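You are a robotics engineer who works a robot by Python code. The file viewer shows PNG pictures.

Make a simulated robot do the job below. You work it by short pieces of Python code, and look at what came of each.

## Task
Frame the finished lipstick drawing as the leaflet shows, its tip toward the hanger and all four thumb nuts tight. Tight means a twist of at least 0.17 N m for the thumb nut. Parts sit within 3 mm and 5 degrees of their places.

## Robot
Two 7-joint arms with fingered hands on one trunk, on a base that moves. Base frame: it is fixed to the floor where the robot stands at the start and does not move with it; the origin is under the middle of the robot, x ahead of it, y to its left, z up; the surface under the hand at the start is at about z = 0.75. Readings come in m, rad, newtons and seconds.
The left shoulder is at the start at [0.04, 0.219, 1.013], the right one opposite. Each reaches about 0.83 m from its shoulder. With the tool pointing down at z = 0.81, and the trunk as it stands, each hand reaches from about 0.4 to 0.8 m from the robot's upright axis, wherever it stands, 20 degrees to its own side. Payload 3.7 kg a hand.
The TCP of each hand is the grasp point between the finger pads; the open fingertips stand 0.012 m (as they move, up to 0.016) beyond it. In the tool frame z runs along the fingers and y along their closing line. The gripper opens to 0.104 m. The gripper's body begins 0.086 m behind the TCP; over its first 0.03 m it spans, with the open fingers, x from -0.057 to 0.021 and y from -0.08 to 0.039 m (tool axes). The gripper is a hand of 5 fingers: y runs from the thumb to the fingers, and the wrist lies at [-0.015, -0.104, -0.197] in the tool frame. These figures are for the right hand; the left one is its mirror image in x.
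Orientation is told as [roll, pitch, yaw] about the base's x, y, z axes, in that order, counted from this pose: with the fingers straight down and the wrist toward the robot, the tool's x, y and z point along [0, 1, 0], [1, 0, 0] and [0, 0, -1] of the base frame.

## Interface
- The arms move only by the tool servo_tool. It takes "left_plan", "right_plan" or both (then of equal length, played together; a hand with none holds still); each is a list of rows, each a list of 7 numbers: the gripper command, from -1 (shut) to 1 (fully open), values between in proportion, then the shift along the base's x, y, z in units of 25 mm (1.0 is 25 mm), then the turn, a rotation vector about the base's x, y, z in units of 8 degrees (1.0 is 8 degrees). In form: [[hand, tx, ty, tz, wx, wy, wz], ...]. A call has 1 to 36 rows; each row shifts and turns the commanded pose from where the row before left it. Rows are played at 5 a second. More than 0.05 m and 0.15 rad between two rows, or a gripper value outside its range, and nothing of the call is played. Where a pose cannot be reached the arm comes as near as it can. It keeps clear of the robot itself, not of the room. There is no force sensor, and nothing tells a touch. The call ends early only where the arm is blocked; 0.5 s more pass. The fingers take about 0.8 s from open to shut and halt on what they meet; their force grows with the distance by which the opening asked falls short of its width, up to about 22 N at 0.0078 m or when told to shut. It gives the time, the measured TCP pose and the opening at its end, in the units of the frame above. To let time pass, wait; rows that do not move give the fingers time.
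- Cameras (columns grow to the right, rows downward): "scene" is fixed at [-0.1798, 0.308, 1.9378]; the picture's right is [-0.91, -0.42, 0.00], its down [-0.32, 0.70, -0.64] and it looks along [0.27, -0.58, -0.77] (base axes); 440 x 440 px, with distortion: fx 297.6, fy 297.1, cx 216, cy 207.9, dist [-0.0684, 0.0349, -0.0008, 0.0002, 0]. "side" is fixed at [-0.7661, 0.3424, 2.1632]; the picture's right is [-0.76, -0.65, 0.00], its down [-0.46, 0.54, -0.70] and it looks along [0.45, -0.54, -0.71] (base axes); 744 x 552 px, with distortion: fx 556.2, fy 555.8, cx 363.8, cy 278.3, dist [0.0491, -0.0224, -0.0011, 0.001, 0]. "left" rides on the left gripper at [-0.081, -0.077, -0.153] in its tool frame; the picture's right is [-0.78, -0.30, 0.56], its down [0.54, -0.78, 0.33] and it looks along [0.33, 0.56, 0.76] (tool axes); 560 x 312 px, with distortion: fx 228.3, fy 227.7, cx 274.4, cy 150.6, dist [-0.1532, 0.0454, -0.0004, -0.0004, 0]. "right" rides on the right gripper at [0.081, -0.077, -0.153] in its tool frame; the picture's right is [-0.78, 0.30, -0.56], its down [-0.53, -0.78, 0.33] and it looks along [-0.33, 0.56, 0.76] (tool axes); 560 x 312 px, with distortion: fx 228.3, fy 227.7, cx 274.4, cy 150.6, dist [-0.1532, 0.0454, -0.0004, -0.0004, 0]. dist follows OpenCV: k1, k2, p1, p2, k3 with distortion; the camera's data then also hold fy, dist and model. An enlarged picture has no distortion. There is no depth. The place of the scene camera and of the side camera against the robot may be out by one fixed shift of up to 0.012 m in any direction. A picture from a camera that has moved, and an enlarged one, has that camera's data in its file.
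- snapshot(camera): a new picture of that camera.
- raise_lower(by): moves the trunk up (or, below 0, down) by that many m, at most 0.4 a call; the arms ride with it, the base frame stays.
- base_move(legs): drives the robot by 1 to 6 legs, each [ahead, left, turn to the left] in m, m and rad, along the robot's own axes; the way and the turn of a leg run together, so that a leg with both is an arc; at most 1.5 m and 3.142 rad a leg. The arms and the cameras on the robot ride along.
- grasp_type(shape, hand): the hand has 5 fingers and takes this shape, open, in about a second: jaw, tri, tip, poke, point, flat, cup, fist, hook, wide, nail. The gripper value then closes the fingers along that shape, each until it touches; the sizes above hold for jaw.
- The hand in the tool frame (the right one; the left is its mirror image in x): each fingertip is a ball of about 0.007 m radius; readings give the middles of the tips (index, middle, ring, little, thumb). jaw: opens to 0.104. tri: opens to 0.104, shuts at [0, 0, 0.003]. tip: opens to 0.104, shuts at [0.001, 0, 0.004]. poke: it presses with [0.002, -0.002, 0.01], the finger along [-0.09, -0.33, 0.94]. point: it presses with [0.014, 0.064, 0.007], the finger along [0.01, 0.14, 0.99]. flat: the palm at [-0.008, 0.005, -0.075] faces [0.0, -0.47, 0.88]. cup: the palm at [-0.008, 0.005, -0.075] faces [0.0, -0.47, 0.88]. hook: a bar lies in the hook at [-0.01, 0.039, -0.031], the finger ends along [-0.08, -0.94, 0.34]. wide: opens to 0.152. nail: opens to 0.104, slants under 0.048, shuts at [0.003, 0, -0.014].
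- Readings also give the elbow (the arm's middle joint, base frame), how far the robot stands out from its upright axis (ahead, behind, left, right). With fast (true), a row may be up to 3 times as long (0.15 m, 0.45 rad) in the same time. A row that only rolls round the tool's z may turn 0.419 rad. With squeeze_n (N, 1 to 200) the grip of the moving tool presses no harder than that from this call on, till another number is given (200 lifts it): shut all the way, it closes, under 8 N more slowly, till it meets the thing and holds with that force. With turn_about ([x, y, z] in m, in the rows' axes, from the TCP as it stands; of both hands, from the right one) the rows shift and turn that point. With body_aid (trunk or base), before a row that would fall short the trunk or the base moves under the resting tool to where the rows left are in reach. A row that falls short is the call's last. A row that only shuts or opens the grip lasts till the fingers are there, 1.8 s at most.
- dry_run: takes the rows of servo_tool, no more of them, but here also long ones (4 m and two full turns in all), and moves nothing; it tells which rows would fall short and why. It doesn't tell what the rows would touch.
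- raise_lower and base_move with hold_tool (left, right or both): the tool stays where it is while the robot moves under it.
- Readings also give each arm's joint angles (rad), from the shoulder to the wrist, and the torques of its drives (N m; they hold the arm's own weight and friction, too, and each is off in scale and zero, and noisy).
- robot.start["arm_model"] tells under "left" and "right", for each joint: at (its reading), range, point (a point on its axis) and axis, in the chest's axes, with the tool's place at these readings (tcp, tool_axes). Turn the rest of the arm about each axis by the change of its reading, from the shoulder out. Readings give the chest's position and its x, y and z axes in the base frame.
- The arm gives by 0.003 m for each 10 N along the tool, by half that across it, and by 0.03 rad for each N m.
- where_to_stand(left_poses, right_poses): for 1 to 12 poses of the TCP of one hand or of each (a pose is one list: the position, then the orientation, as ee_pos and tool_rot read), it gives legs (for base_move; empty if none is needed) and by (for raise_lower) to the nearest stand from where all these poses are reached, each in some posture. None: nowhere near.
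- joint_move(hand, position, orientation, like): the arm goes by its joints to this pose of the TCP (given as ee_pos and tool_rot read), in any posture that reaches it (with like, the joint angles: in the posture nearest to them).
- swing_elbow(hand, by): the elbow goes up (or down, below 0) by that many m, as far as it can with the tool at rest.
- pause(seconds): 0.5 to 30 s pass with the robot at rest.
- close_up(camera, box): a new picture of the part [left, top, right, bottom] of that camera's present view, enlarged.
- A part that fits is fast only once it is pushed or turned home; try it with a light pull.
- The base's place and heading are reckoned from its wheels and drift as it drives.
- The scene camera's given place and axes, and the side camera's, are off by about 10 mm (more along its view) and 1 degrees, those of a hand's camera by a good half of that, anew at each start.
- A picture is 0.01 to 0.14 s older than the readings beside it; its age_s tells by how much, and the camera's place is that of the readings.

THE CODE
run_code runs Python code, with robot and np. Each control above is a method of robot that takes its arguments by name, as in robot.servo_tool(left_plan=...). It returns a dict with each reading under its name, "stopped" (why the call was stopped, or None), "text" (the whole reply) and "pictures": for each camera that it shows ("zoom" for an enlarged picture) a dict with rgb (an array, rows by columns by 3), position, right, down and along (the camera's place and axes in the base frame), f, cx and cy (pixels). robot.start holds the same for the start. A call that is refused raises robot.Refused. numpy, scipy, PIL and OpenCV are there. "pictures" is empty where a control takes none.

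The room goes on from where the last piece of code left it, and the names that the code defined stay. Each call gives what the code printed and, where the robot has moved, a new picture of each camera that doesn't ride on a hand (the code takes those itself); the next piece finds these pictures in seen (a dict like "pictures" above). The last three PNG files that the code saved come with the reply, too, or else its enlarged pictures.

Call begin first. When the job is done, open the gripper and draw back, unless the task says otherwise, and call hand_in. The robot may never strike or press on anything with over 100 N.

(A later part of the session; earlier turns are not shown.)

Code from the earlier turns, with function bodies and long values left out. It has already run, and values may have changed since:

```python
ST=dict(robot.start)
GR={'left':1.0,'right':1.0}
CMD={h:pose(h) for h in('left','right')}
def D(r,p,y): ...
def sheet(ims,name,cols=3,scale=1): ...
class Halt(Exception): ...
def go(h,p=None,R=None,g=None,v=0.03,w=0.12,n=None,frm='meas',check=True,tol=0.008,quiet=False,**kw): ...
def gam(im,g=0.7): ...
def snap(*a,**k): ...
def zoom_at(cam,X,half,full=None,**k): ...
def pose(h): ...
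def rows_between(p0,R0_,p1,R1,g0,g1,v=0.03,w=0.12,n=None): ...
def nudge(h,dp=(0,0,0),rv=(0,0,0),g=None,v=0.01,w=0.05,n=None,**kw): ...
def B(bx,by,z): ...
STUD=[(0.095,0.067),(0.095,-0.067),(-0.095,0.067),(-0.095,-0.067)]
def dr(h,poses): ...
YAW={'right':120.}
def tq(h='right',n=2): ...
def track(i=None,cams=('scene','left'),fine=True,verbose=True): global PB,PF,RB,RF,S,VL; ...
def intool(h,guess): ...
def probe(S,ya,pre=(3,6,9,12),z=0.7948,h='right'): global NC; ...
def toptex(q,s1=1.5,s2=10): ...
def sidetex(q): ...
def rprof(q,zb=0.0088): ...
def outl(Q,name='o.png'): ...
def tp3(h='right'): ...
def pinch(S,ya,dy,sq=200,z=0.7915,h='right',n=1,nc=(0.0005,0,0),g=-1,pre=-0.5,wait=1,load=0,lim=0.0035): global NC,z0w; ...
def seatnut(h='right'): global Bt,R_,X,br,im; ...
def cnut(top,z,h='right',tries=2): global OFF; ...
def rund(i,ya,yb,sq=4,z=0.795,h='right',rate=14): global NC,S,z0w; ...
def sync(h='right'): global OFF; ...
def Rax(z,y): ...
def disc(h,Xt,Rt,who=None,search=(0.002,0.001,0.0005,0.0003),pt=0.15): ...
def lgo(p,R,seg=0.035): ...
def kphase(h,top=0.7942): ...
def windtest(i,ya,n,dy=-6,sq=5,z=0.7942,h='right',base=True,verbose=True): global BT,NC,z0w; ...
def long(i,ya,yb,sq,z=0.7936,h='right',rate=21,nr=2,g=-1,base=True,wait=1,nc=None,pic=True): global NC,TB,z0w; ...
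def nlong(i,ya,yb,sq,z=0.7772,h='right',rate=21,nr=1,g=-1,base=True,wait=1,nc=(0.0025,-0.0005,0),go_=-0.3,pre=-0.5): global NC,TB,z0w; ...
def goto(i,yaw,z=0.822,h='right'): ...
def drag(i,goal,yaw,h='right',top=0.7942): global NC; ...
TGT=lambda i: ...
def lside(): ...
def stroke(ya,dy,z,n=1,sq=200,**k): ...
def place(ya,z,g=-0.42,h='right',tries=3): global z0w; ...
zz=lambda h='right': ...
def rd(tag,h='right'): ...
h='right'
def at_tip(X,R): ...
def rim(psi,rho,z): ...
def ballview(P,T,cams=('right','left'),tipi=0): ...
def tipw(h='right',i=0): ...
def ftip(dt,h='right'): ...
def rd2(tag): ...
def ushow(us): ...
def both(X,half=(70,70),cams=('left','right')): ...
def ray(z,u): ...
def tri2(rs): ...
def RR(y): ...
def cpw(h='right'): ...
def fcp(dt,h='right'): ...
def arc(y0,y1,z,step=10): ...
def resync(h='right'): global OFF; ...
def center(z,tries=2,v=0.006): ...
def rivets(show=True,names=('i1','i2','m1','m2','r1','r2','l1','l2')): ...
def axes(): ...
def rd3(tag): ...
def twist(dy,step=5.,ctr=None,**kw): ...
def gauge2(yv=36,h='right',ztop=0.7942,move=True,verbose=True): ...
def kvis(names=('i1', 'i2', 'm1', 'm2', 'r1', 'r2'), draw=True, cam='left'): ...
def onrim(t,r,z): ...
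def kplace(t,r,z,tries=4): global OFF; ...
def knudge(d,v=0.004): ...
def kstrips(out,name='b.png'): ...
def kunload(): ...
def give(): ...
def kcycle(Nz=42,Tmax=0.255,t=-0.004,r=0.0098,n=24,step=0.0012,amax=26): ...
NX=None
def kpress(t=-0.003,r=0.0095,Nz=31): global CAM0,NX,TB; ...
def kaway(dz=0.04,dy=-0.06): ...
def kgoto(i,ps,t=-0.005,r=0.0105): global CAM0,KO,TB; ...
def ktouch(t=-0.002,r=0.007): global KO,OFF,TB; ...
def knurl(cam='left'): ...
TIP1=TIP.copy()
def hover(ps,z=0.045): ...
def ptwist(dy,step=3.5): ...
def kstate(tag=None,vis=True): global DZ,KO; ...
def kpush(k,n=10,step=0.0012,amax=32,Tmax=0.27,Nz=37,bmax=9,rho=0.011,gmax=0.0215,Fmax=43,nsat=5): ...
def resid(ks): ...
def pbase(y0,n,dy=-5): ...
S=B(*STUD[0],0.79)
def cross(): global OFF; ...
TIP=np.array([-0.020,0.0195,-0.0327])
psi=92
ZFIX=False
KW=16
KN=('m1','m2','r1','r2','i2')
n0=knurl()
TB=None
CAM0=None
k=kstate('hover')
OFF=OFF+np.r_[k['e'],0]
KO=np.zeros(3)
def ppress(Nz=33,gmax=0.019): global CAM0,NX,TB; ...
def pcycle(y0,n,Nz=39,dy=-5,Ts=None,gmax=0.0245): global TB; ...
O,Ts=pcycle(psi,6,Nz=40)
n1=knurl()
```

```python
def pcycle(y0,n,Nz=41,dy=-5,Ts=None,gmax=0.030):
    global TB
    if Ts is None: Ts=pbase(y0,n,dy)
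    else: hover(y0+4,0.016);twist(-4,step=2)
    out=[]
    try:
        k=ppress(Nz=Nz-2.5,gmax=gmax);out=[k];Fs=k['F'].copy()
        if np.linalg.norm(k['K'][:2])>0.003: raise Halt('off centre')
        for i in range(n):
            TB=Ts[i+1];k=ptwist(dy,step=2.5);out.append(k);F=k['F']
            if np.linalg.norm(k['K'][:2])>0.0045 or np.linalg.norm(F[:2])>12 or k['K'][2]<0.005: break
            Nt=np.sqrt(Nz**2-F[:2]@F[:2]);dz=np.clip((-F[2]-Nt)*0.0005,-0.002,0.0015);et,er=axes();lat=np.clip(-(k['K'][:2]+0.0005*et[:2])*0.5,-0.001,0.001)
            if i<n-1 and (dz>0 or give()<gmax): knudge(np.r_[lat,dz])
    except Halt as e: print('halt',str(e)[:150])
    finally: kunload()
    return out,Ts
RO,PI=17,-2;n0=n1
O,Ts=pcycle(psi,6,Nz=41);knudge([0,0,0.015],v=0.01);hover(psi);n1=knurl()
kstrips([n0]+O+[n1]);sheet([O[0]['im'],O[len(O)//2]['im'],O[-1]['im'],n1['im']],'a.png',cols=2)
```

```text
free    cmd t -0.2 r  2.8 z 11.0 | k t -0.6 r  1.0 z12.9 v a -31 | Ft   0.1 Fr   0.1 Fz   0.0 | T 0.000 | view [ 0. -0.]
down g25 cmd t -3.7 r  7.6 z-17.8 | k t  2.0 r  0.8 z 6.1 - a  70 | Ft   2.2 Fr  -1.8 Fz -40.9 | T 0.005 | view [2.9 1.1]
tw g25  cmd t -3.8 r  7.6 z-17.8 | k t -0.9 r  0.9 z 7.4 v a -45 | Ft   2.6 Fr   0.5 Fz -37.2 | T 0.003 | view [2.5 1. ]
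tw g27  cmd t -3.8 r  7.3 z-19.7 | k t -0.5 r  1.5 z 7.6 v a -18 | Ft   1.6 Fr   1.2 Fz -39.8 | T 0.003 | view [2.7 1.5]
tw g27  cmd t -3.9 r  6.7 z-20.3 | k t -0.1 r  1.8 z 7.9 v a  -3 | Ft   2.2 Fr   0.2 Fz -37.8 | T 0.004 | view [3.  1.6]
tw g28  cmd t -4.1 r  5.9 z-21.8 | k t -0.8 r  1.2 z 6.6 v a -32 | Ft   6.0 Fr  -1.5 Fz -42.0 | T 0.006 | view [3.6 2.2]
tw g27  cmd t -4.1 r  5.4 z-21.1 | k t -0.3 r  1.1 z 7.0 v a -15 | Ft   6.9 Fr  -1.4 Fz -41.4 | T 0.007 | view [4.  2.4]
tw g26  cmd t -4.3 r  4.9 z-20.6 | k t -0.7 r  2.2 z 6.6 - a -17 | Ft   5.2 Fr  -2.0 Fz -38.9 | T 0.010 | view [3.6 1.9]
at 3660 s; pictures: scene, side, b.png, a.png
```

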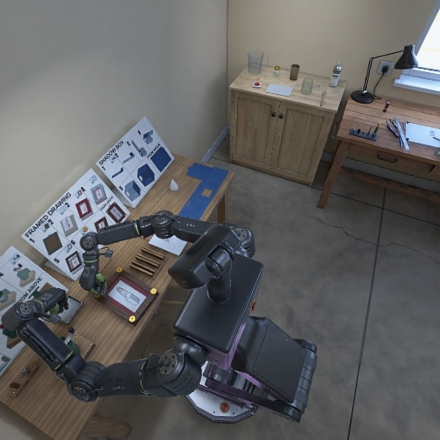

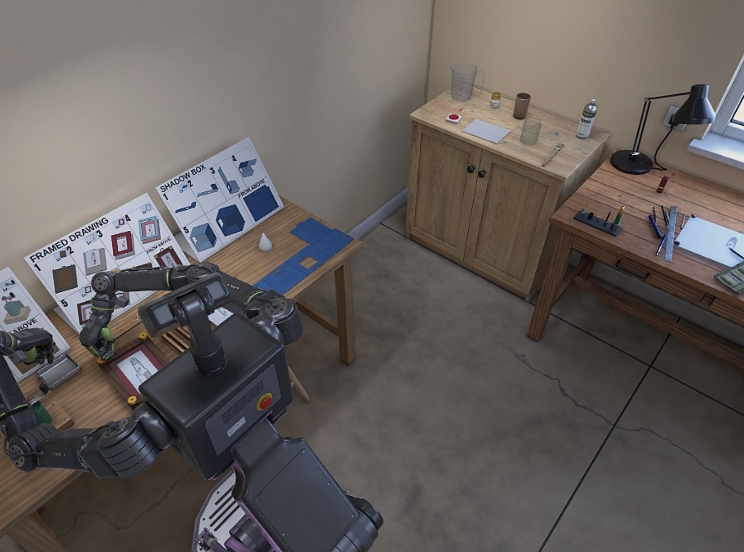

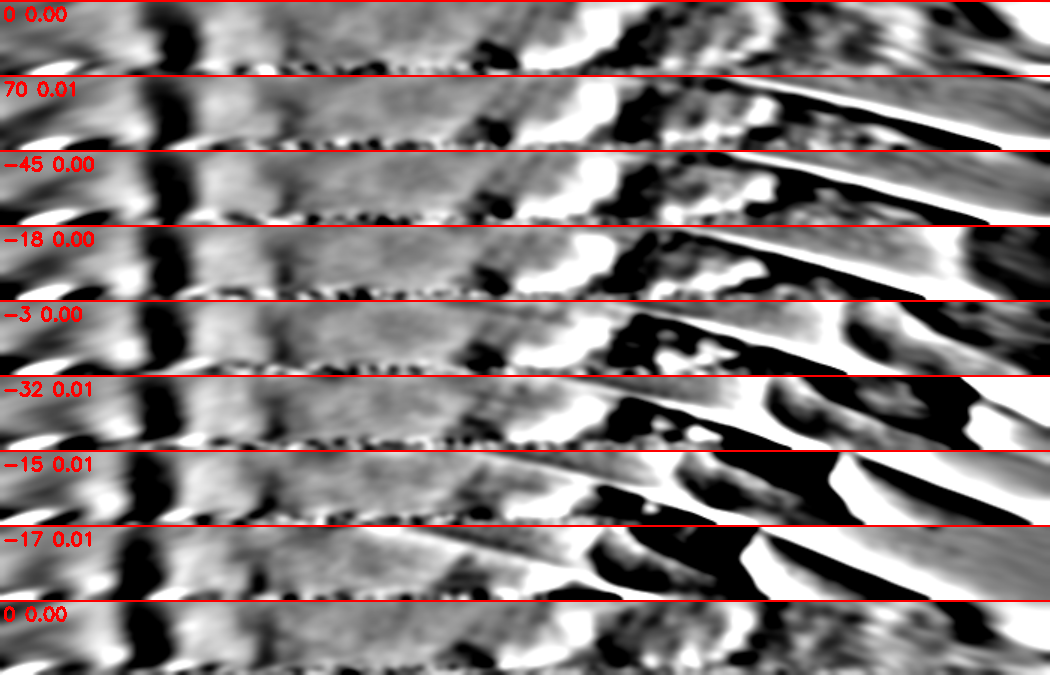

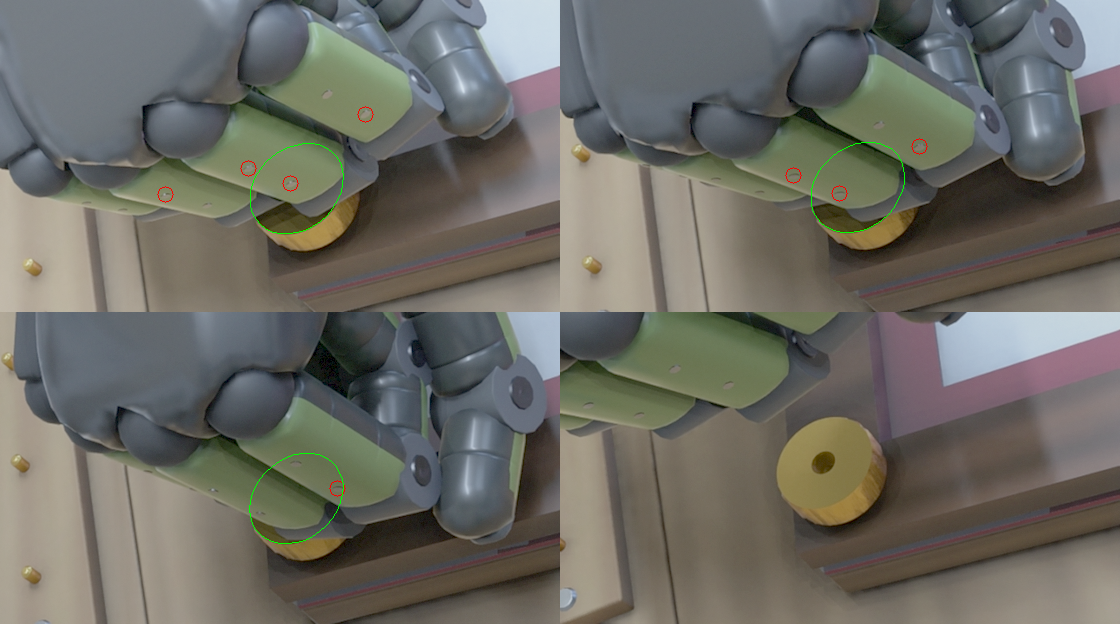

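```python
knudge([0,-0.04,0.01],v=0.02)
lgo([0.43,0.185,0.897],D(0,0,-62));lgo([0.36,0.18,0.895],D(0,0,-50));lgo([0.355,0.19,0.85],D(0,0,-50))
def psetup(i,ps,kn=('i2','m1','m2','r1','r2')):
    global KO,KN,KW,OFF,TB,CAM0,ZFIX,S
    S=B(*STUD[i],0.79);KO=np.zeros(3);KN=kn;KW=18;ZFIX=False
    dr(h,[(np.r_[S[:2],0.84]-OFF-RR(ps+4)@TIP,RR(ps+4))]+arc(ps+4,ps+3.9,0.78)+arc(ps+4,ps-32,0.78))
    hover(ps);track(i);hover(ps);n0=knurl();S[:2]=n0['X'][:2];hover(ps,0.015);TB=None;CAM0=None;k=kstate('hover');print((k['es']*1000).round(1).tolist())
    OFF=OFF+np.r_[k['e'],0];KO=np.zeros(3);KW=13;return n0,k
psi=125;n0,k=psetup(1,psi)
O,Ts=pcycle(psi,6,Nz=41);knudge([0,0,0.015],v=0.01);hover(psi);n1=knurl()
kstrips([n0]+O+[n1]);sheet([O[0]['im'],O[len(O)//2]['im'],O[-1]['im'],n1['im']],'a.png',cols=2)
```

```text
left at [0.4285 0.1846 0.898 ] elbow [0.1948, 0.3845, 0.9089] [0.649, 0.393, 0.461, 0.323]
left at [0.3624 0.1807 0.8935] elbow [0.1542, 0.395, 0.8771] [0.649, 0.393, 0.471, 0.323]
left at [0.3549 0.1892 0.8492] elbow [0.1169, 0.4193, 0.8657] [0.649, 0.393, 0.496, 0.323]
10 right hand would fall short: row 5, 6, 7 (row 5: joint 6 at its end (1 is at the shoulder); short by 0.031 m and 0.0 rad; another posture of the arm reaches the last pose; with body_aid the robot looks for a place from which the rows are in reach)
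right fingertips at the last pose, as now bent (base frame): [[0.452, -0.075, 0.81], [0.467, -0.076, 0.805], [0.483, -0.078, 0.806], [0.495, -0.077, 0.807], [0.426, -0.052, 0.779]]
  track scene 0.83 frame [0.3771 0.0322] -6.22 moved [-0.5  0.7] fine-coarse [ 1.4 -0.4]
hover   cmd t  0.0 r  0.0 z 15.0 | k t  2.6 r -0.0 z17.5 v a  90 | Ft   0.0 Fr   0.0 Fz   0.0 | T 0.000 | view [0. 0.]
[[-0.2, -0.2], [-0.4, 0.3], [-0.0, 0.1], [-0.1, -0.1], [-0.0, -0.0]]
Traceback (most recent call last):
  File "code374", line 4, in pcycle
    if Ts is None: Ts=pbase(y0,n,dy)
                      ~~~~~^^^^^^^^^
  File "code364", line 3, in pbase
    hover(y0+4,0.016);twist(-4,step=2);Ts=[tq(h,1)]
    ~~~~~^^^^^^^^^^^^
  File "code360", line 3, in hover
    YAW[h]=ps;go(h,onrim(0,0,z)-OFF-KO-RR(ps)@TIP,RR(ps),frm='cmd',v=0.02,w=0.1,quiet=True)
              ~~^^^^^^^^^^^^^^^^^^^^^^^^^^^^^^^^^^^^^^^^^^^^^^^^^^^^^^^^^^^^^^^^^^^^^^^^^^^
  File "code17", line 16, in go
    if np.linalg.norm(e)>tol or np.linalg.norm(er)>3: raise Halt('short: '+r['text'][:300])
                                                      ^^^^^^^^^^^^^^^^^^^^^^^^^^^^^^^^^^^^^
Halt: short: time_s: 3671.2
left_ee_pos: [0.358, 0.1878, 0.8491]
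left_tool_rot: [0.007, -0.005, -0.877]
left_opening: 0.0
left_shape: poke
left_fingertips: [[-0.0022, -0.0013, 0.0033], [0.009, -0.0037, -0.0468], [0.0248, -0.0068, -0.0555], [0.0372, -0.009, -0.062], [-0.0062, -0.0026, -0.0408]]
left_joint angles:
at 3671 s; pictures: scene, side, 14123_zoom.png, 14124_zoom.png, 14125_zoom.png
```

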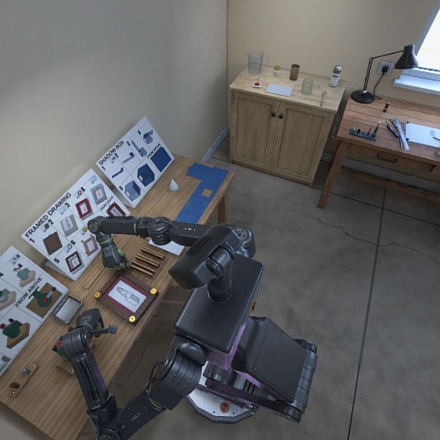

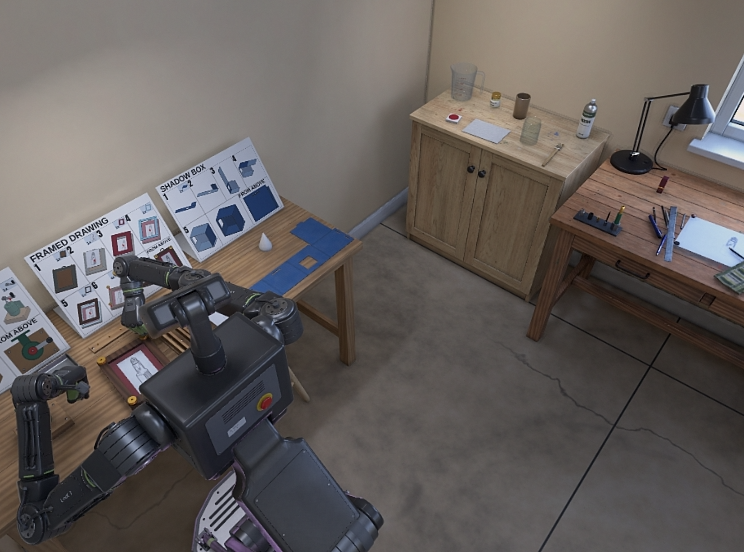

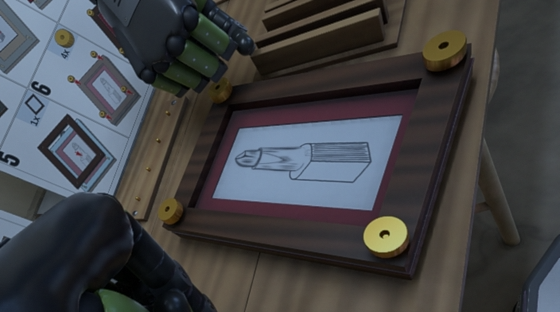

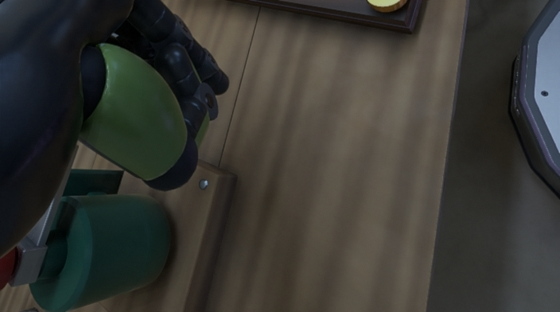

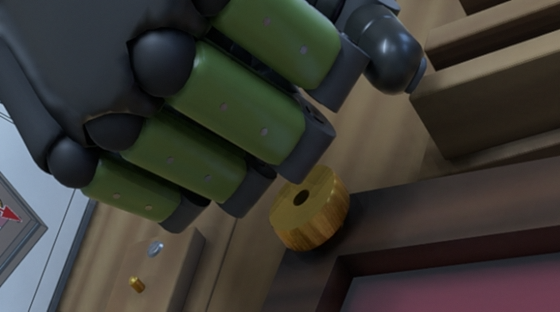

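```python
CMD[h]=pose(h);knudge([0,0,0.025],v=0.015);print(ST['right_joint angles'],ST['right_elbow'])
def reach(ps,span=32):
    p,R=pose(h);rows=[]
    for p1,R1 in [(np.r_[S[:2],0.835]-OFF-RR(ps+6)@TIP,RR(ps+6))]+arc(ps+6,ps+5.9,0.78)+arc(ps+6,ps-span,0.78):
        rows+=rows_between(p,R,np.array(p1),R1,GR[h],GR[h],v=0.05,w=0.2);p,R=np.array(p1),R1
    return robot.dry_run(right_plan=rows)['text']
for ps in(115,110,105,100,95):
    t=reach(ps);print(ps,t[:110])
    if t.startswith('every'): break
psi=ps;YAW[h]=psi;n0,k=psetup(1,psi)
O,Ts=pcycle(psi,6,Nz=41);knudge([0,0,0.015],v=0.01);hover(psi);n1=knurl()
kstrips([n0]+O+[n1]);sheet([O[0]['im'],O[len(O)//2]['im'],O[-1]['im'],n1['im']],'a.png',cols=2)
```

```text
[1.407, 0.033, -1.415, 0.382, 1.984, -1.888, -1.665] [0.2917, -0.2101, 1.0244]
115 every row is in reach
right fingertips at the last pose, as now bent (base frame): [[0.449, -0.071, 0.808], [0
7 every row is in reach
right fingertips at the last pose, as now bent (base frame): [[0.448, -0.072, 0.808], [0.462, -0.076, 0.803], [0.478, -0.08, 0.804], [0.49, -0.081, 0.805], [0.426, -0.045, 0.777]]
  track scene 0.82 frame [0.3772 0.0322] -6.24 moved [ 0.1 -0. ] fine-coarse [ 1.3 -0.1]
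hover   cmd t  0.0 r  0.0 z 15.0 | k t  0.0 r -0.3 z14.8 v a 177 | Ft   0.0 Fr   0.0 Fz   0.0 | T 0.000 | view [0. 0.]
[[0.1, -1.1], [-0.1, -0.5], [0.5, -0.8], [0.1, -0.6], [0.3, -0.7]]
free    cmd t  0.2 r  0.4 z 11.9 | k t -1.6 r -0.4 z11.4 v a-103 | Ft   0.1 Fr   0.1 Fz  -0.1 | T 0.000 | view [-0.   0.1]
down g20 cmd t -2.0 r  3.3 z-14.5 | k t -2.0 r -0.2 z 6.9 v a -97 | Ft   2.4 Fr  -1.2 Fz -38.9 | T -0.003 | view [2.8 0. ]
tw g21  cmd t -2.0 r  3.3 z-14.5 | k t -3.8 r  0.4 z 7.7 - a -84 | Ft   1.5 Fr   0.2 Fz -36.7 | T 0.001 | view [2.5 0.2]
tw g23  cmd t -0.9 r  3.5 z-16.5 | k t -0.2 r  0.5 z 7.7 v a -21 | Ft   3.2 Fr  -1.5 Fz -38.5 | T 0.001 | view [3.1 1.3]
tw g23  cmd t -1.0 r  3.3 z-17.6 | k t -3.5 r  0.3 z 7.4 v a -86 | Ft   5.2 Fr  -3.4 Fz -41.2 | T -0.011 | view [3.3 1.9]
tw g23  cmd t  0.0 r  3.3 z-17.3 | k t -3.3 r -0.1 z 7.0 v a -92 | Ft   7.7 Fr  -2.8 Fz -41.2 | T -0.010 | view [3.3 2.4]
tw g23  cmd t  1.1 r  3.5 z-16.8 | k t -2.3 r  0.8 z 7.7 v a -71 | Ft  10.4 Fr  -3.3 Fz -39.0 | T 0.001 | view [3.3 2.8]
tw g24  cmd t  2.1 r  3.2 z-17.1 | k t -1.5 r  0.8 z 7.8 v a -63 | Ft  10.7 Fr  -4.2 Fz -38.4 | T 0.002 | view [3.7 2.9]
at 3707 s; pictures: scene, side, b.png, a.png
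```

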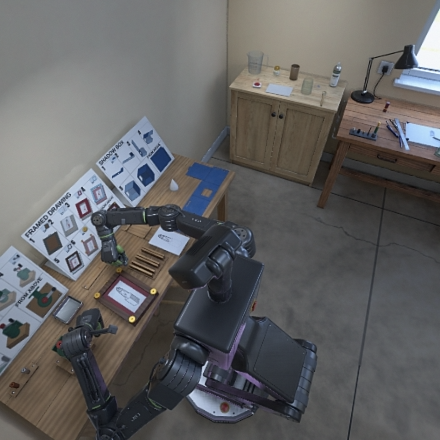

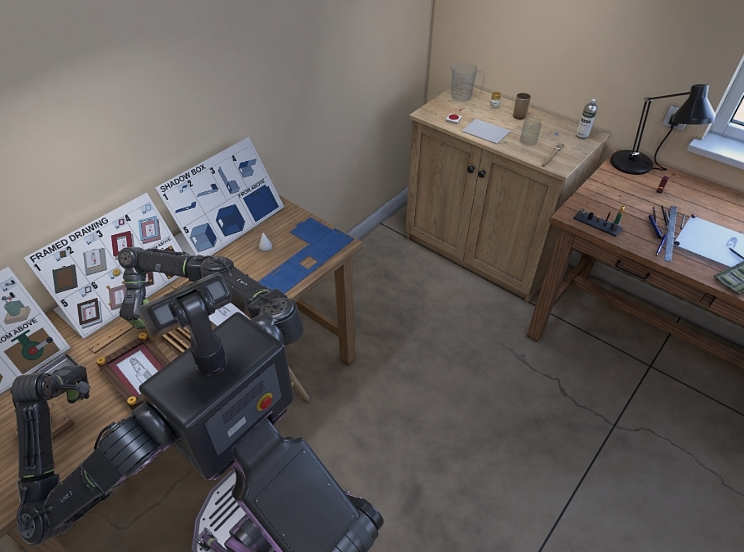

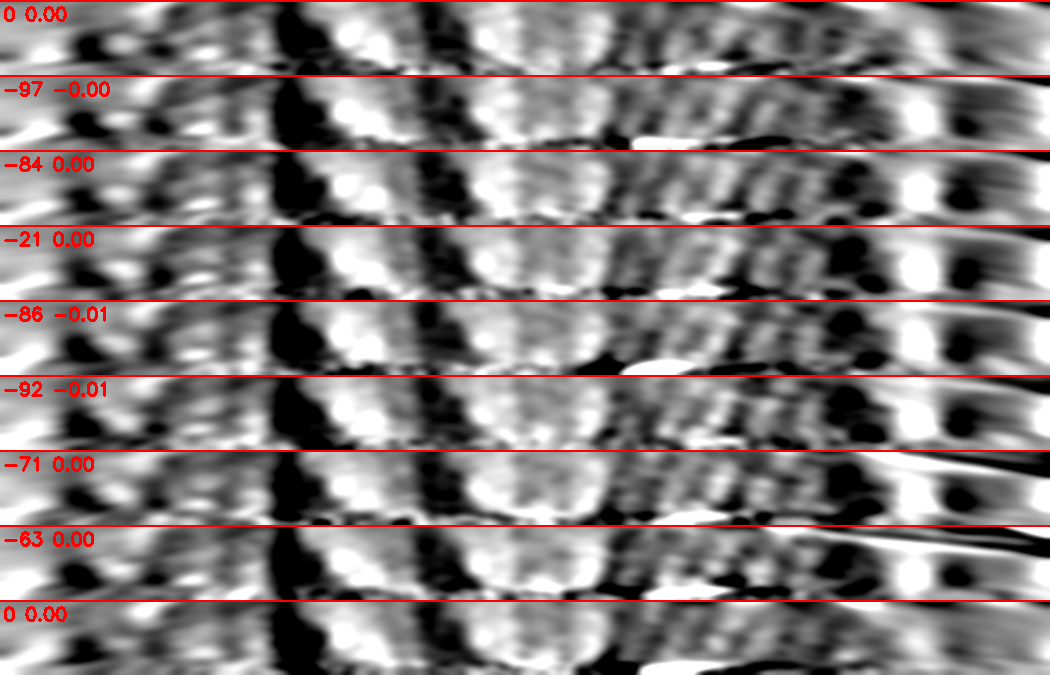

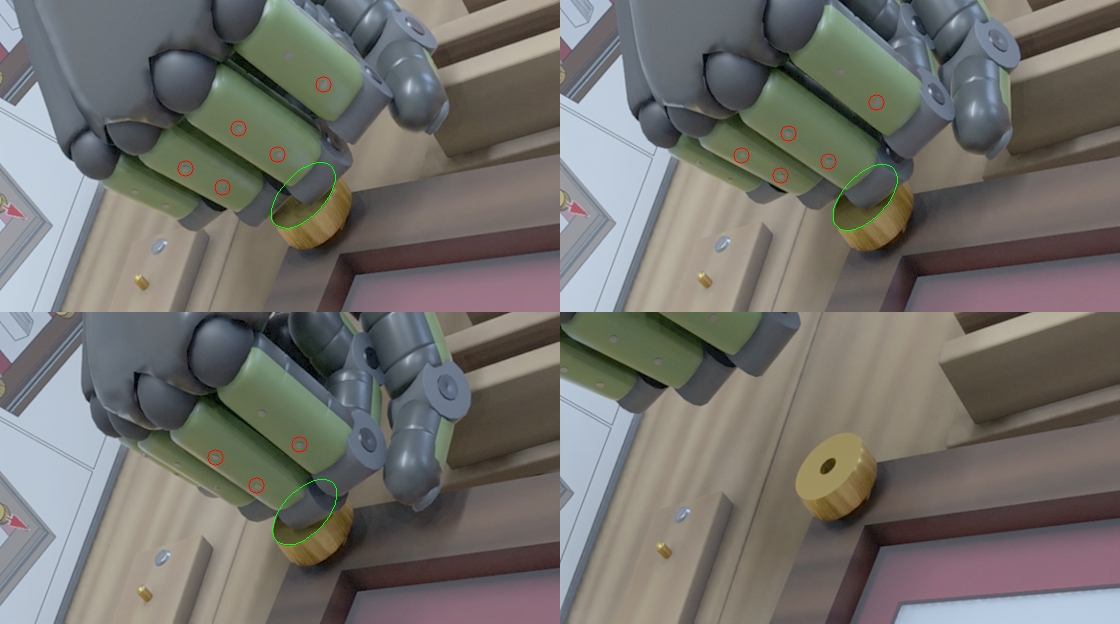

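```python
knudge([0,0,0.005],v=0.01);lgo([0.35,0.185,0.875],D(0,0,-50))
S=B(*STUD[3],0.79);RO=17.5
go(h,np.r_[0.37,-0.04,0.85]-OFF-RR(115)@TIP,RR(115),frm='cmd',v=0.03,w=0.1,quiet=True);YAW[h]=115
print(reach(118)[:100]);OFF=np.array([-0.0005,0.0015,0.001])
psi=118;n0,k=psetup(3,psi)
O,Ts=pcycle(psi,7,Nz=41.5);knudge([0,0,0.015],v=0.01);hover(psi);n1=knurl()
kstrips([n0]+O+[n1]);sheet([O[0]['im'],O[len(O)//2]['im'],O[-1]['im'],n1['im']],'a.png',cols=2)
```

```text
left at [0.351  0.1866 0.8754] elbow [0.13, 0.4176, 0.8808] [0.682, 0.393, 0.496, 0.329]
every row is in reach
right fingertips at the last pose, as now bent (base frame): [[0.262, -0.051, 
8 every row is in reach
right fingertips at the last pose, as now bent (base frame): [[0.26, -0.052, 0.81], [0.273, -0.055, 0.805], [0.289, -0.058, 0.805], [0.302, -0.059, 0.806], [0.236, -0.026, 0.779]]
  track scene 0.82 frame [0.3772 0.0334] -6.11 moved [0.  1.1] fine-coarse [ 1.1 -0.2]
hover   cmd t  0.0 r  0.0 z 15.0 | k t -2.3 r -0.3 z14.3 v a -98 | Ft   0.0 Fr   0.0 Fz   0.0 | T -0.000 | view [0. 0.]
[[0.4, -1.4], [0.4, -1.0], [0.6, -0.9], [0.2, -1.1], [0.1, -0.7]]
free    cmd t  0.0 r  0.0 z 12.5 | k t -0.4 r -0.3 z11.3 v a-127 | Ft   0.4 Fr   0.3 Fz  -0.3 | T -0.000 | view [ 0.1 -0. ]
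down g19 cmd t -1.6 r  4.2 z-13.3 | k t -0.9 r  0.6 z 6.8 v a -55 | Ft   0.0 Fr  -1.8 Fz -41.2 | T -0.002 | view [2.4 0.1]
tw g18  cmd t -1.6 r  4.1 z-13.3 | k t -0.8 r  0.8 z 6.4 v a -43 | Ft   0.8 Fr   0.5 Fz -40.9 | T 0.001 | view [ 2.3 -0. ]
tw g20  cmd t -1.4 r  3.7 z-13.6 | k t  0.1 r  0.9 z 7.5 v a   9 | Ft   1.1 Fr  -1.2 Fz -40.4 | T 0.001 | view [3.1 0.8]
tw g20  cmd t -1.6 r  3.3 z-14.2 | k t -2.0 r  0.8 z 6.7 v a -70 | Ft   3.0 Fr  -2.7 Fz -42.6 | T -0.003 | view [4.3 2. ]
tw g18  cmd t -0.7 r  3.0 z-13.5 | k t -2.2 r  0.9 z 6.3 v a -67 | Ft   4.4 Fr  -3.9 Fz -42.0 | T -0.005 | view [5.  2.9]
tw g20  cmd t  0.2 r  2.7 z-13.0 | k t  0.5 r  1.3 z 8.2 v a  20 | Ft   6.1 Fr  -4.3 Fz -39.4 | T 0.010 | view [5.1 3.2]
tw g19  cmd t -0.1 r  2.1 z-13.7 | k t -1.4 r  1.0 z 7.2 v a -54 | Ft   6.9 Fr  -5.6 Fz -38.9 | T -0.001 | view [5.6 3.3]
tw g20  cmd t  0.4 r  1.7 z-14.6 | k t -0.1 r  1.2 z 7.4 v a  -5 | Ft   9.1 Fr  -5.9 Fz -43.4 | T 0.010 | view [5.7 3.6]
at 3750 s; pictures: scene, side, b.png, a.png
```

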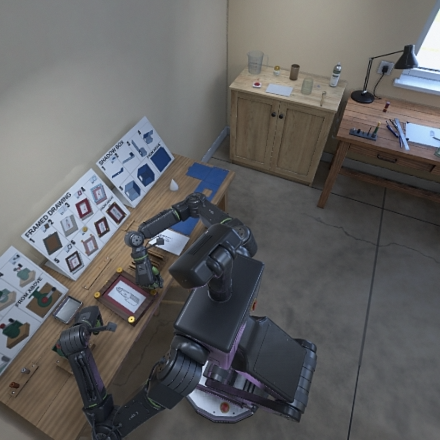

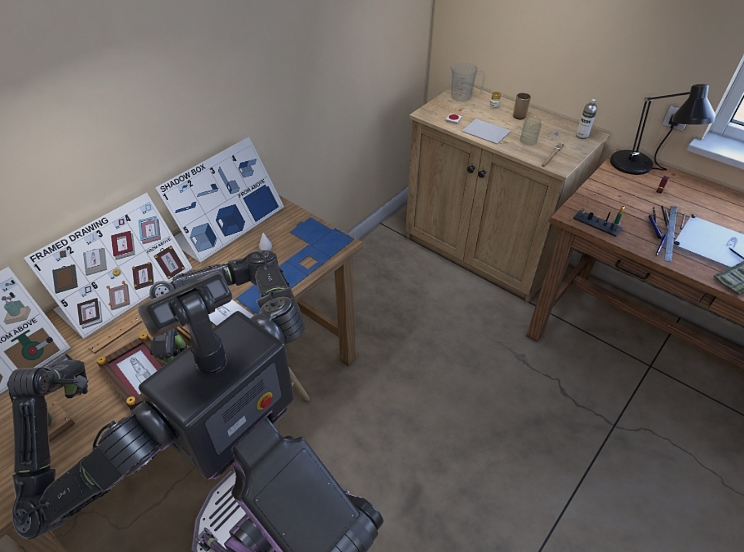

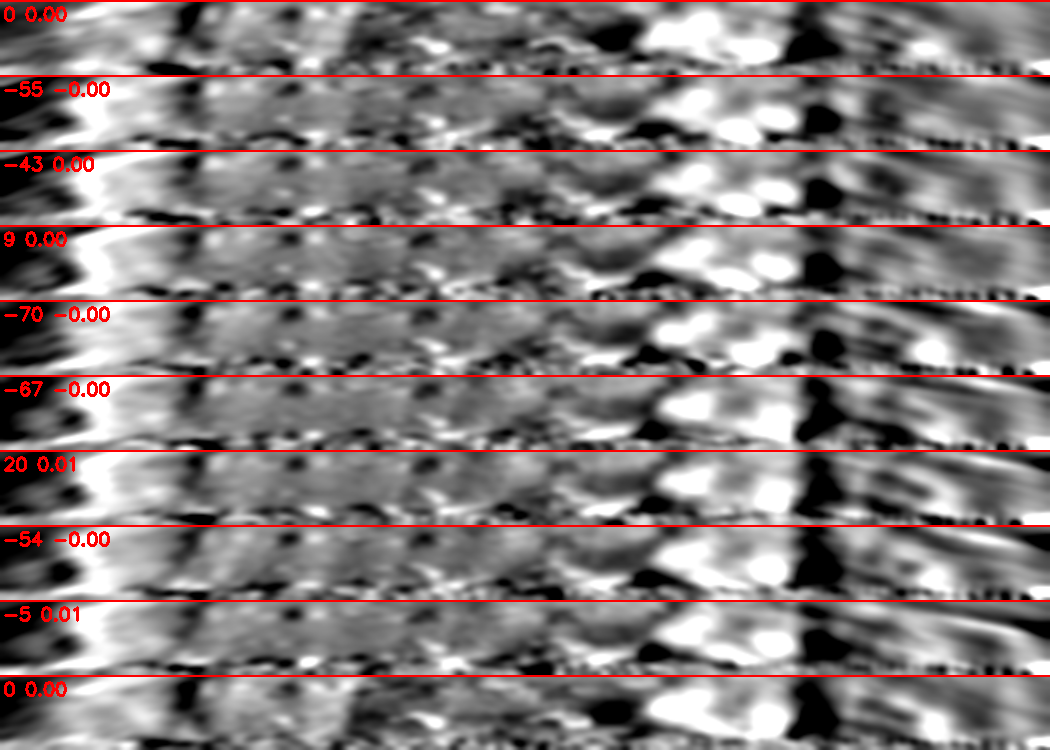

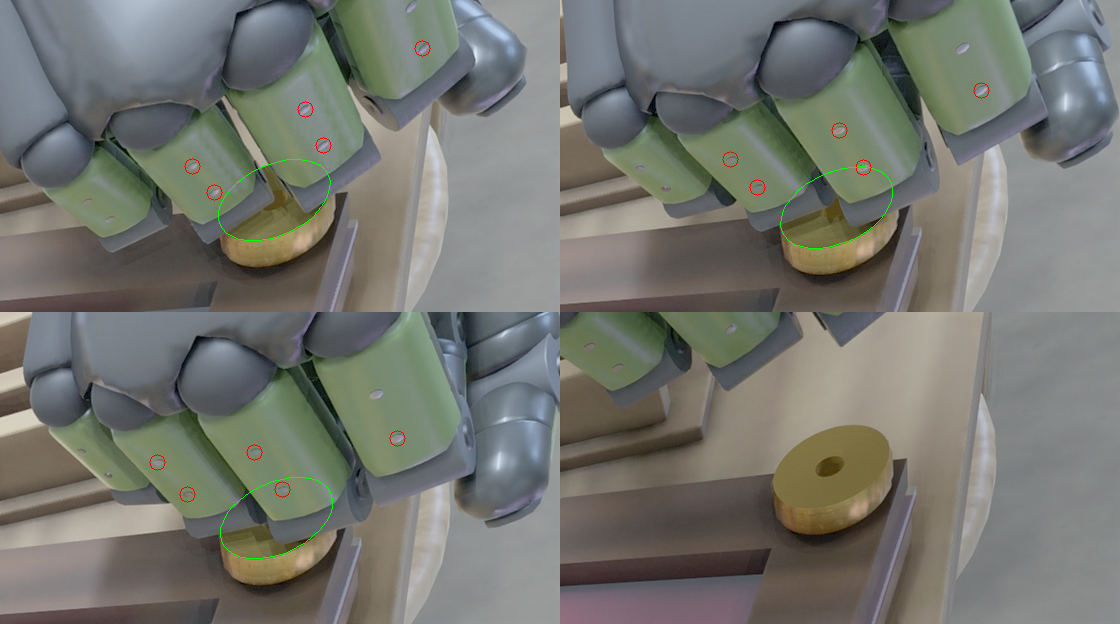

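```python
knudge([0,0,0.005],v=0.01);track(2);lgo([0.355,0.19,0.835],D(0,0,-50))
NUTFIX=False;_kv=kvis
def kvis():
    k=_kv()
    if NUTFIX: k['X']=np.r_[S[:2],0.7942]
    return k
TIP=np.array([-0.0201,0.008,-0.0362]);RO,PI=13.5,-15;psi=118;S=B(*STUD[2],0.79)
go(h,np.r_[S[0]+0.01,0.03,0.85]-OFF-RR(psi)@TIP,RR(psi),frm='cmd',v=0.03,w=0.1,quiet=True);YAW[h]=psi
print(reach(psi,20)[:100]);n0_=knurl();S[:2]=n0_['X'][:2];KO=np.zeros(3);KN=('i2','m1','m2','r1','r2');KW=18;NUTFIX=True
hover(psi,0.05);n0=knurl();hover(psi,0.015);TB=None;CAM0=None;k=kstate('hover');print((k['es']*1000).round(1).tolist(),(n0['X']-S)*1000)
sheet([n0_['im'],n0['im'],k['im'],zoom_at('scene',S[None],45)['rgb']],'a.png',cols=2)
```

```text
track scene 0.82 frame [0.3773 0.0335] -7.16 moved [0.1 0.1] fine-coarse [ 1.2 -0.5]
left at [0.3548 0.1901 0.8358] elbow [0.1066, 0.4185, 0.8647] [0.5, 0.392, 0.497, 0.446]
every row is in reach
right fingertips at the last pose, as now bent (base frame): [[0.278, 0.087, 0
hover   cmd t  0.0 r  0.0 z 15.0 | k t -1.6 r  0.7 z14.3 v a -66 | Ft   0.0 Fr   0.0 Fz   0.0 | T -0.000 | view [0. 0.]
[[-0.3, 0.7], [0.2, 1.0], [0.4, 1.0], [0.2, 1.0], [0.3, 1.2]] [-0.0863  0.0077  4.2001]
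at 3756 s; pictures: scene, side, a.png
```

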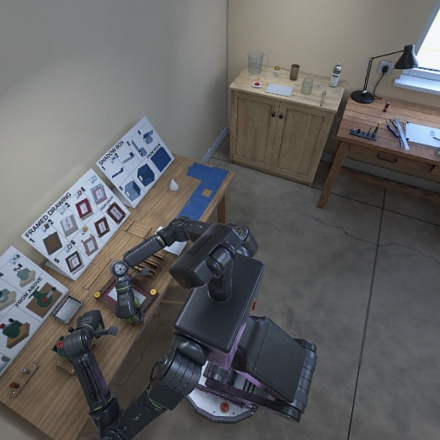

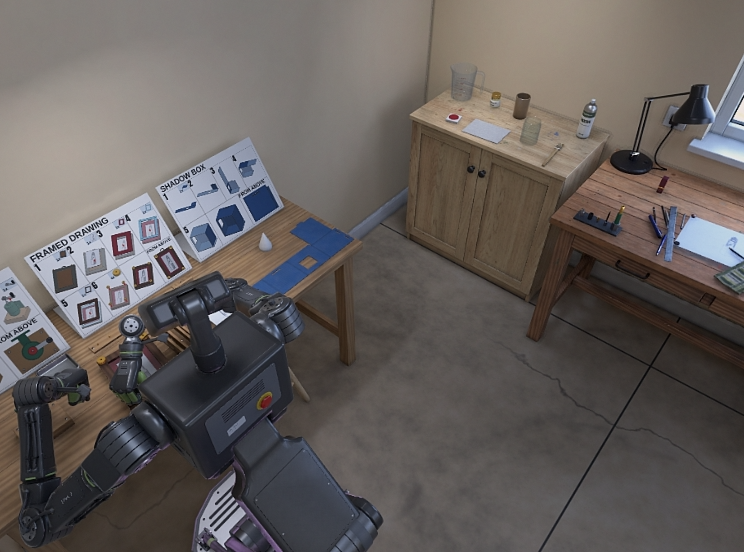

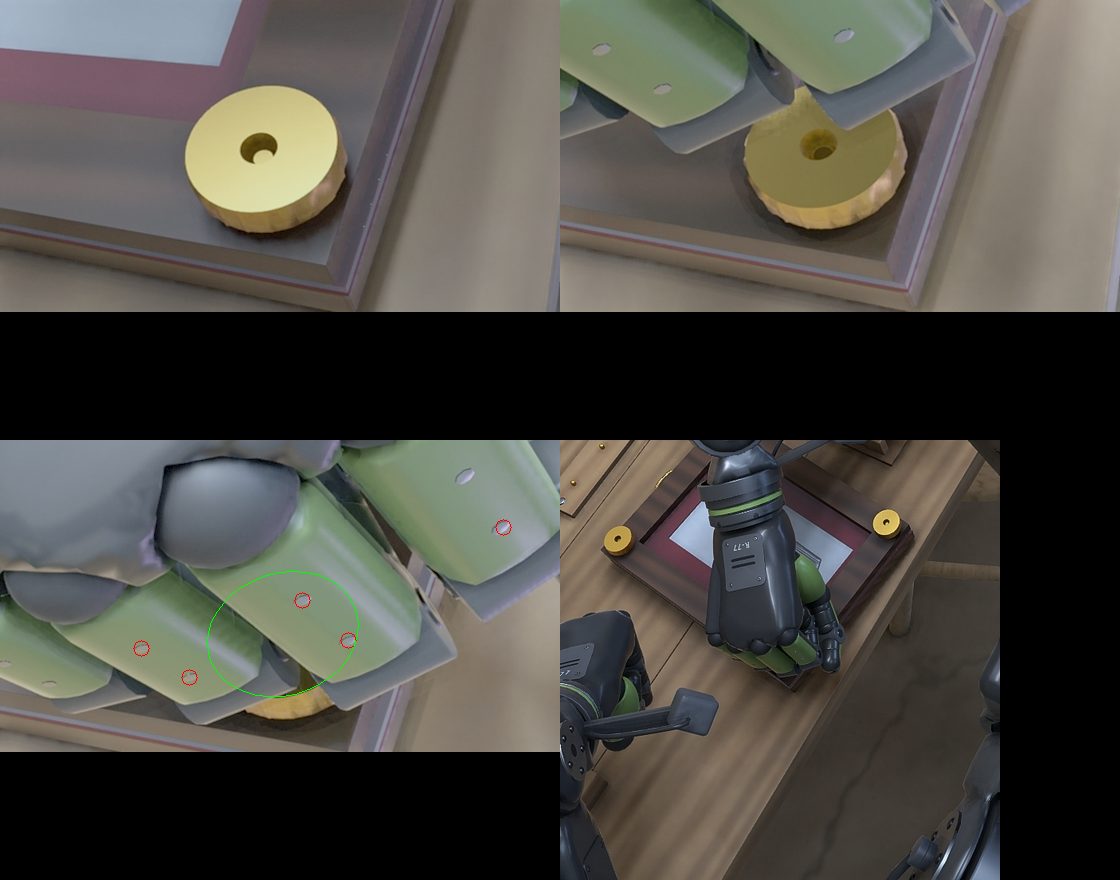

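```python
OFF=OFF+np.r_[k['e'],0];KO=np.zeros(3);KW=14
def away(ps):
    knudge([0,0,0.012],v=0.01);YAW[h]=ps;go(h,np.r_[S[0]+0.01,S[1]-0.07,0.85]-OFF-RR(ps)@TIP,RR(ps),frm='cmd',v=0.03,w=0.1,quiet=True)
O,Ts=pcycle(psi,3,Nz=35);away(psi);n1_=knurl()
kstrips([n0_,n1_]);sheet([O[0]['im'],O[-1]['im'],n0_['im'],n1_['im']],'a.png',cols=2)
```

```text
free    cmd t  0.7 r -1.3 z 12.0 | k t -1.3 r -0.1 z10.4 v a -94 | Ft  -0.1 Fr   0.2 Fz   0.0 | T 0.000 | view [0.4 0.3]
down g18 cmd t -0.2 r  0.7 z-10.2 | k t -1.0 r -0.5 z 8.0 v a-116 | Ft   0.1 Fr  -2.1 Fz -33.4 | T -0.002 | view [0.6 1.2]
tw g18  cmd t -0.1 r  0.8 z-10.2 | k t -0.4 r -0.2 z 8.0 v a-112 | Ft  -0.8 Fr  -0.4 Fz -31.7 | T -0.000 | view [0.7 1. ]
tw g18  cmd t -0.0 r  1.0 z-11.9 | k t -1.0 r  0.6 z 7.1 v a -58 | Ft  -1.8 Fr  -1.6 Fz -34.5 | T -0.003 | view [1.3 2. ]
tw g18  cmd t  0.3 r  0.8 z-12.1 | k t -0.4 r  1.4 z 6.6 v a -17 | Ft  -2.4 Fr  -1.3 Fz -34.4 | T -0.004 | view [2.  2.3]
at 3782 s; pictures: scene, side, b.png, a.png
```

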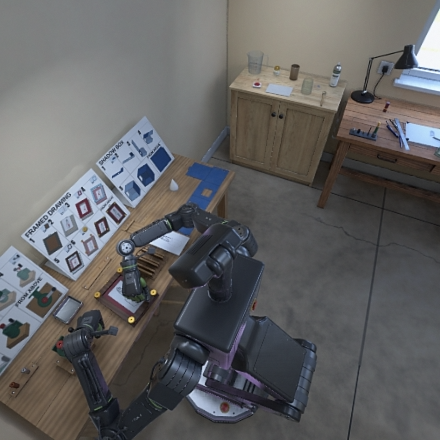

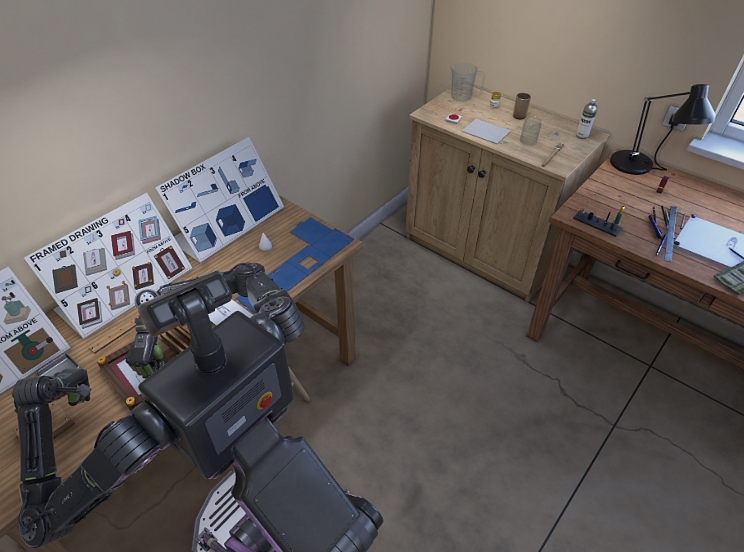

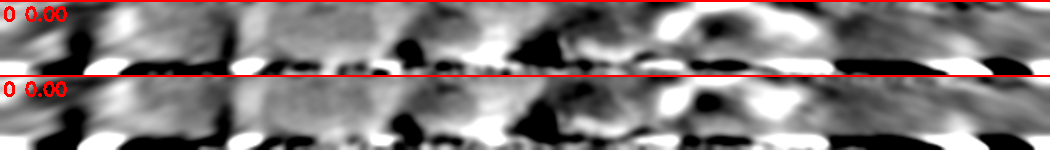

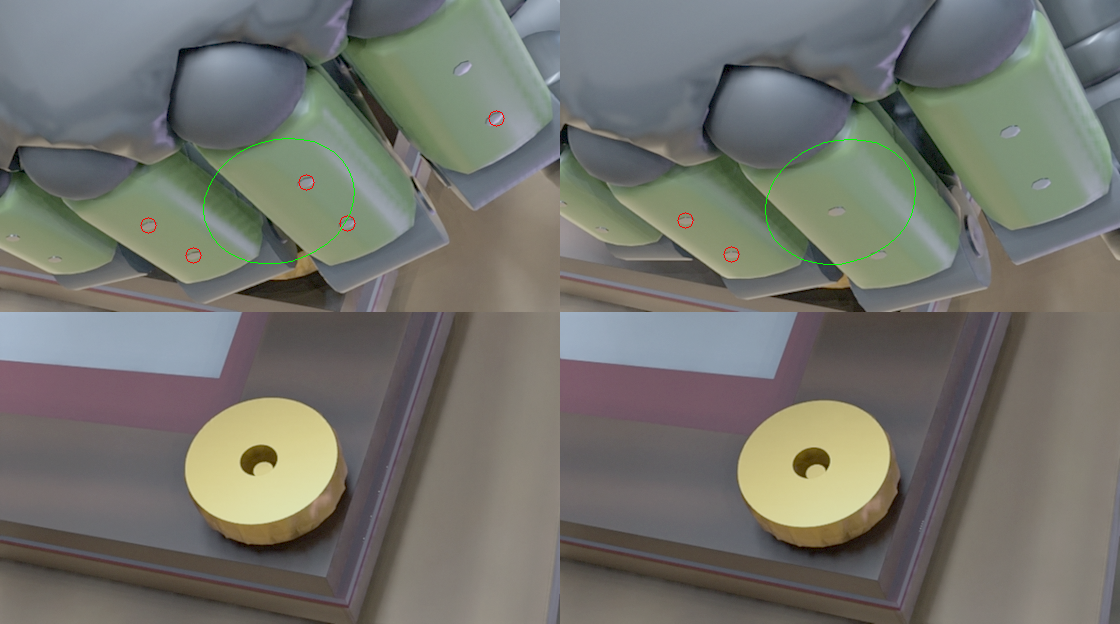

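```python
NUTFIX=False;lgo([0.35,0.185,0.875],D(0,0,-50))
TIP=TIP1.copy();RO,PI=-2,6;KN=('i2','m1','m2','r1','r2');KW=18;KO=np.zeros(3);ZFIX=False
go(h,np.r_[0.285,-0.045,0.85]-OFF-RR(85)@TIP,RR(85),frm='cmd',v=0.03,w=0.1,quiet=True);YAW[h]=85
k=kgoto(3,85);S[:2]=k['X'][:2];OFF=OFF+np.r_[k['e'],0];KO=np.zeros(3);KW=13;ZFIX=True
def kpush(k,n=10,step=0.0012,amax=32,Tmax=0.29,Nz=39,bmax=9,rho=0.011,gmax=0.029,Fmax=43,nsat=6):
    out=[];b0=k['b'].copy();sat=0
    for i in range(n):
        K=k['K'];rad=np.r_[K[:2],0]/np.linalg.norm(K[:2]);tan=np.array([rad[1],-rad[0],0]);F=k['F'];Nt=np.clip((F@tan)/0.38+14,26,min(Nz,np.sqrt(max(Fmax**2-F[:2]@F[:2],1))))
        d=tan*step-rad*np.clip((F@rad+1.5)*0.00025+0.3*(np.linalg.norm(K[:2])-rho),-0.001,0.001)+[0,0,np.clip((-F[2]-Nt)*0.0003,-0.002,0.0015)]
        e=CMD[h][0]+d-pose(h)[0]
        if np.linalg.norm(e)>gmax: d[2]+=-np.sqrt(max(gmax**2-e[:2]@e[:2],0))-e[2]
        knudge(d);k=kstate('p%d g%.0f'%(i,give()*1000));out.append(k);sat+=np.linalg.norm(k['F'][:2])>0.49*-k['F'][2]
        if sat>=nsat or k['ang']>amax or k['T']>Tmax or np.linalg.norm(k['K'][:2])>0.0132 or k['K'][2]<0.004 or np.linalg.norm((k['b']-b0)[:2])>bmax: break
    return k,out
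O=kcycle(Nz=39,Tmax=0.29,t=-0.004,r=0.0108,n=22,amax=22);kstrips(O[1::2]+[O[-1]]);sheet([O[0]['im'],O[1]['im'],O[-2]['im'],O[-1]['im']],'a.png',cols=2);resid(O[-5:-1])
```

```text
left at [0.3494 0.1844 0.8747] elbow [0.1305, 0.4173, 0.8804] [0.523, 0.391, 0.496, 0.403]
  track scene 0.82 frame [0.3764 0.0343] -7.84 moved [-0.9  0.8] fine-coarse [ 1.4 -0.3]
hover   cmd t -5.0 r 10.5 z 15.0 | k t -8.2 r 12.5 z13.4 v a -33 | Ft   0.0 Fr   0.0 Fz   0.0 | T 0.000 | view [0. 0.]
[[-2.3, -1.4], [-2.2, -1.4], [-2.0, -1.7], [-1.8, -1.8]] [0.6 0.5]
free    cmd t -4.5 r 11.1 z 11.5 | k t -4.7 r 10.2 z10.5 v a -25 | Ft  -0.1 Fr   0.0 Fz   0.2 | T -0.002 | view [-0.1 -0. ]
down    cmd t -4.4 r 11.2 z -3.5 | k t -2.8 r 10.5 z 6.4 v a -15 | Ft   0.4 Fr  -0.7 Fz -21.1 | T 0.003 | view [3.  1.4]
p0 g10  cmd t -3.2 r 11.4 z -5.0 | k t -3.5 r 10.7 z 5.2 v a -18 | Ft   1.5 Fr  -0.5 Fz -24.2 | T 0.014 | view [5. 4.]
p1 g12  cmd t -2.0 r 11.5 z -5.5 | k t -4.1 r 10.4 z 6.8 v a -22 | Ft  -0.8 Fr   0.9 Fz -22.9 | T -0.005 | view [6.  5.7]
p2 g12  cmd t -0.7 r 11.3 z -6.5 | k t -0.2 r 10.9 z 6.1 v a  -1 | Ft   0.3 Fr  -0.7 Fz -24.7 | T 0.004 | view [4.8 4. ]
p3 g12  cmd t  0.5 r 11.1 z -6.8 | k t  2.2 r 11.0 z 6.1 v a  11 | Ft  -0.6 Fr   0.1 Fz -26.3 | T -0.007 | view [3.4 3.4]
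p4 g13  cmd t  1.6 r 10.5 z -6.8 | k t  3.8 r 11.2 z 6.6 v a  19 | Ft  -0.7 Fr  -0.4 Fz -27.0 | T -0.007 | view [3.5 3.2]
p5 g13  cmd t  2.6 r  9.7 z -6.5 | k t  3.9 r 11.2 z 6.9 - a  19 | Ft   0.2 Fr  -1.7 Fz -25.1 | T 0.009 | view [1.6 1.5]
p6 g13  cmd t  3.7 r  9.0 z -6.7 | k t  6.6 r  9.4 z 6.8 - a  35 | Ft   1.0 Fr  -1.1 Fz -27.0 | T 0.016 | view [1.7 0.5]
off     cmd t  6.3 r  8.7 z 12.8 | k t  6.7 r  8.0 z10.0 v a  40 | Ft  -0.9 Fr  -0.2 Fz   0.3 | T -0.006 | view [0.3 1.4]
meas [-8.55  1.24 -8.2  -3.97 -0.   -3.06 -0.02]
pred [-7.38  2.23 -8.61 -4.1   0.01 -3.04 -0.06]
at 3800 s; pictures: scene, side, b.png, a.png
```

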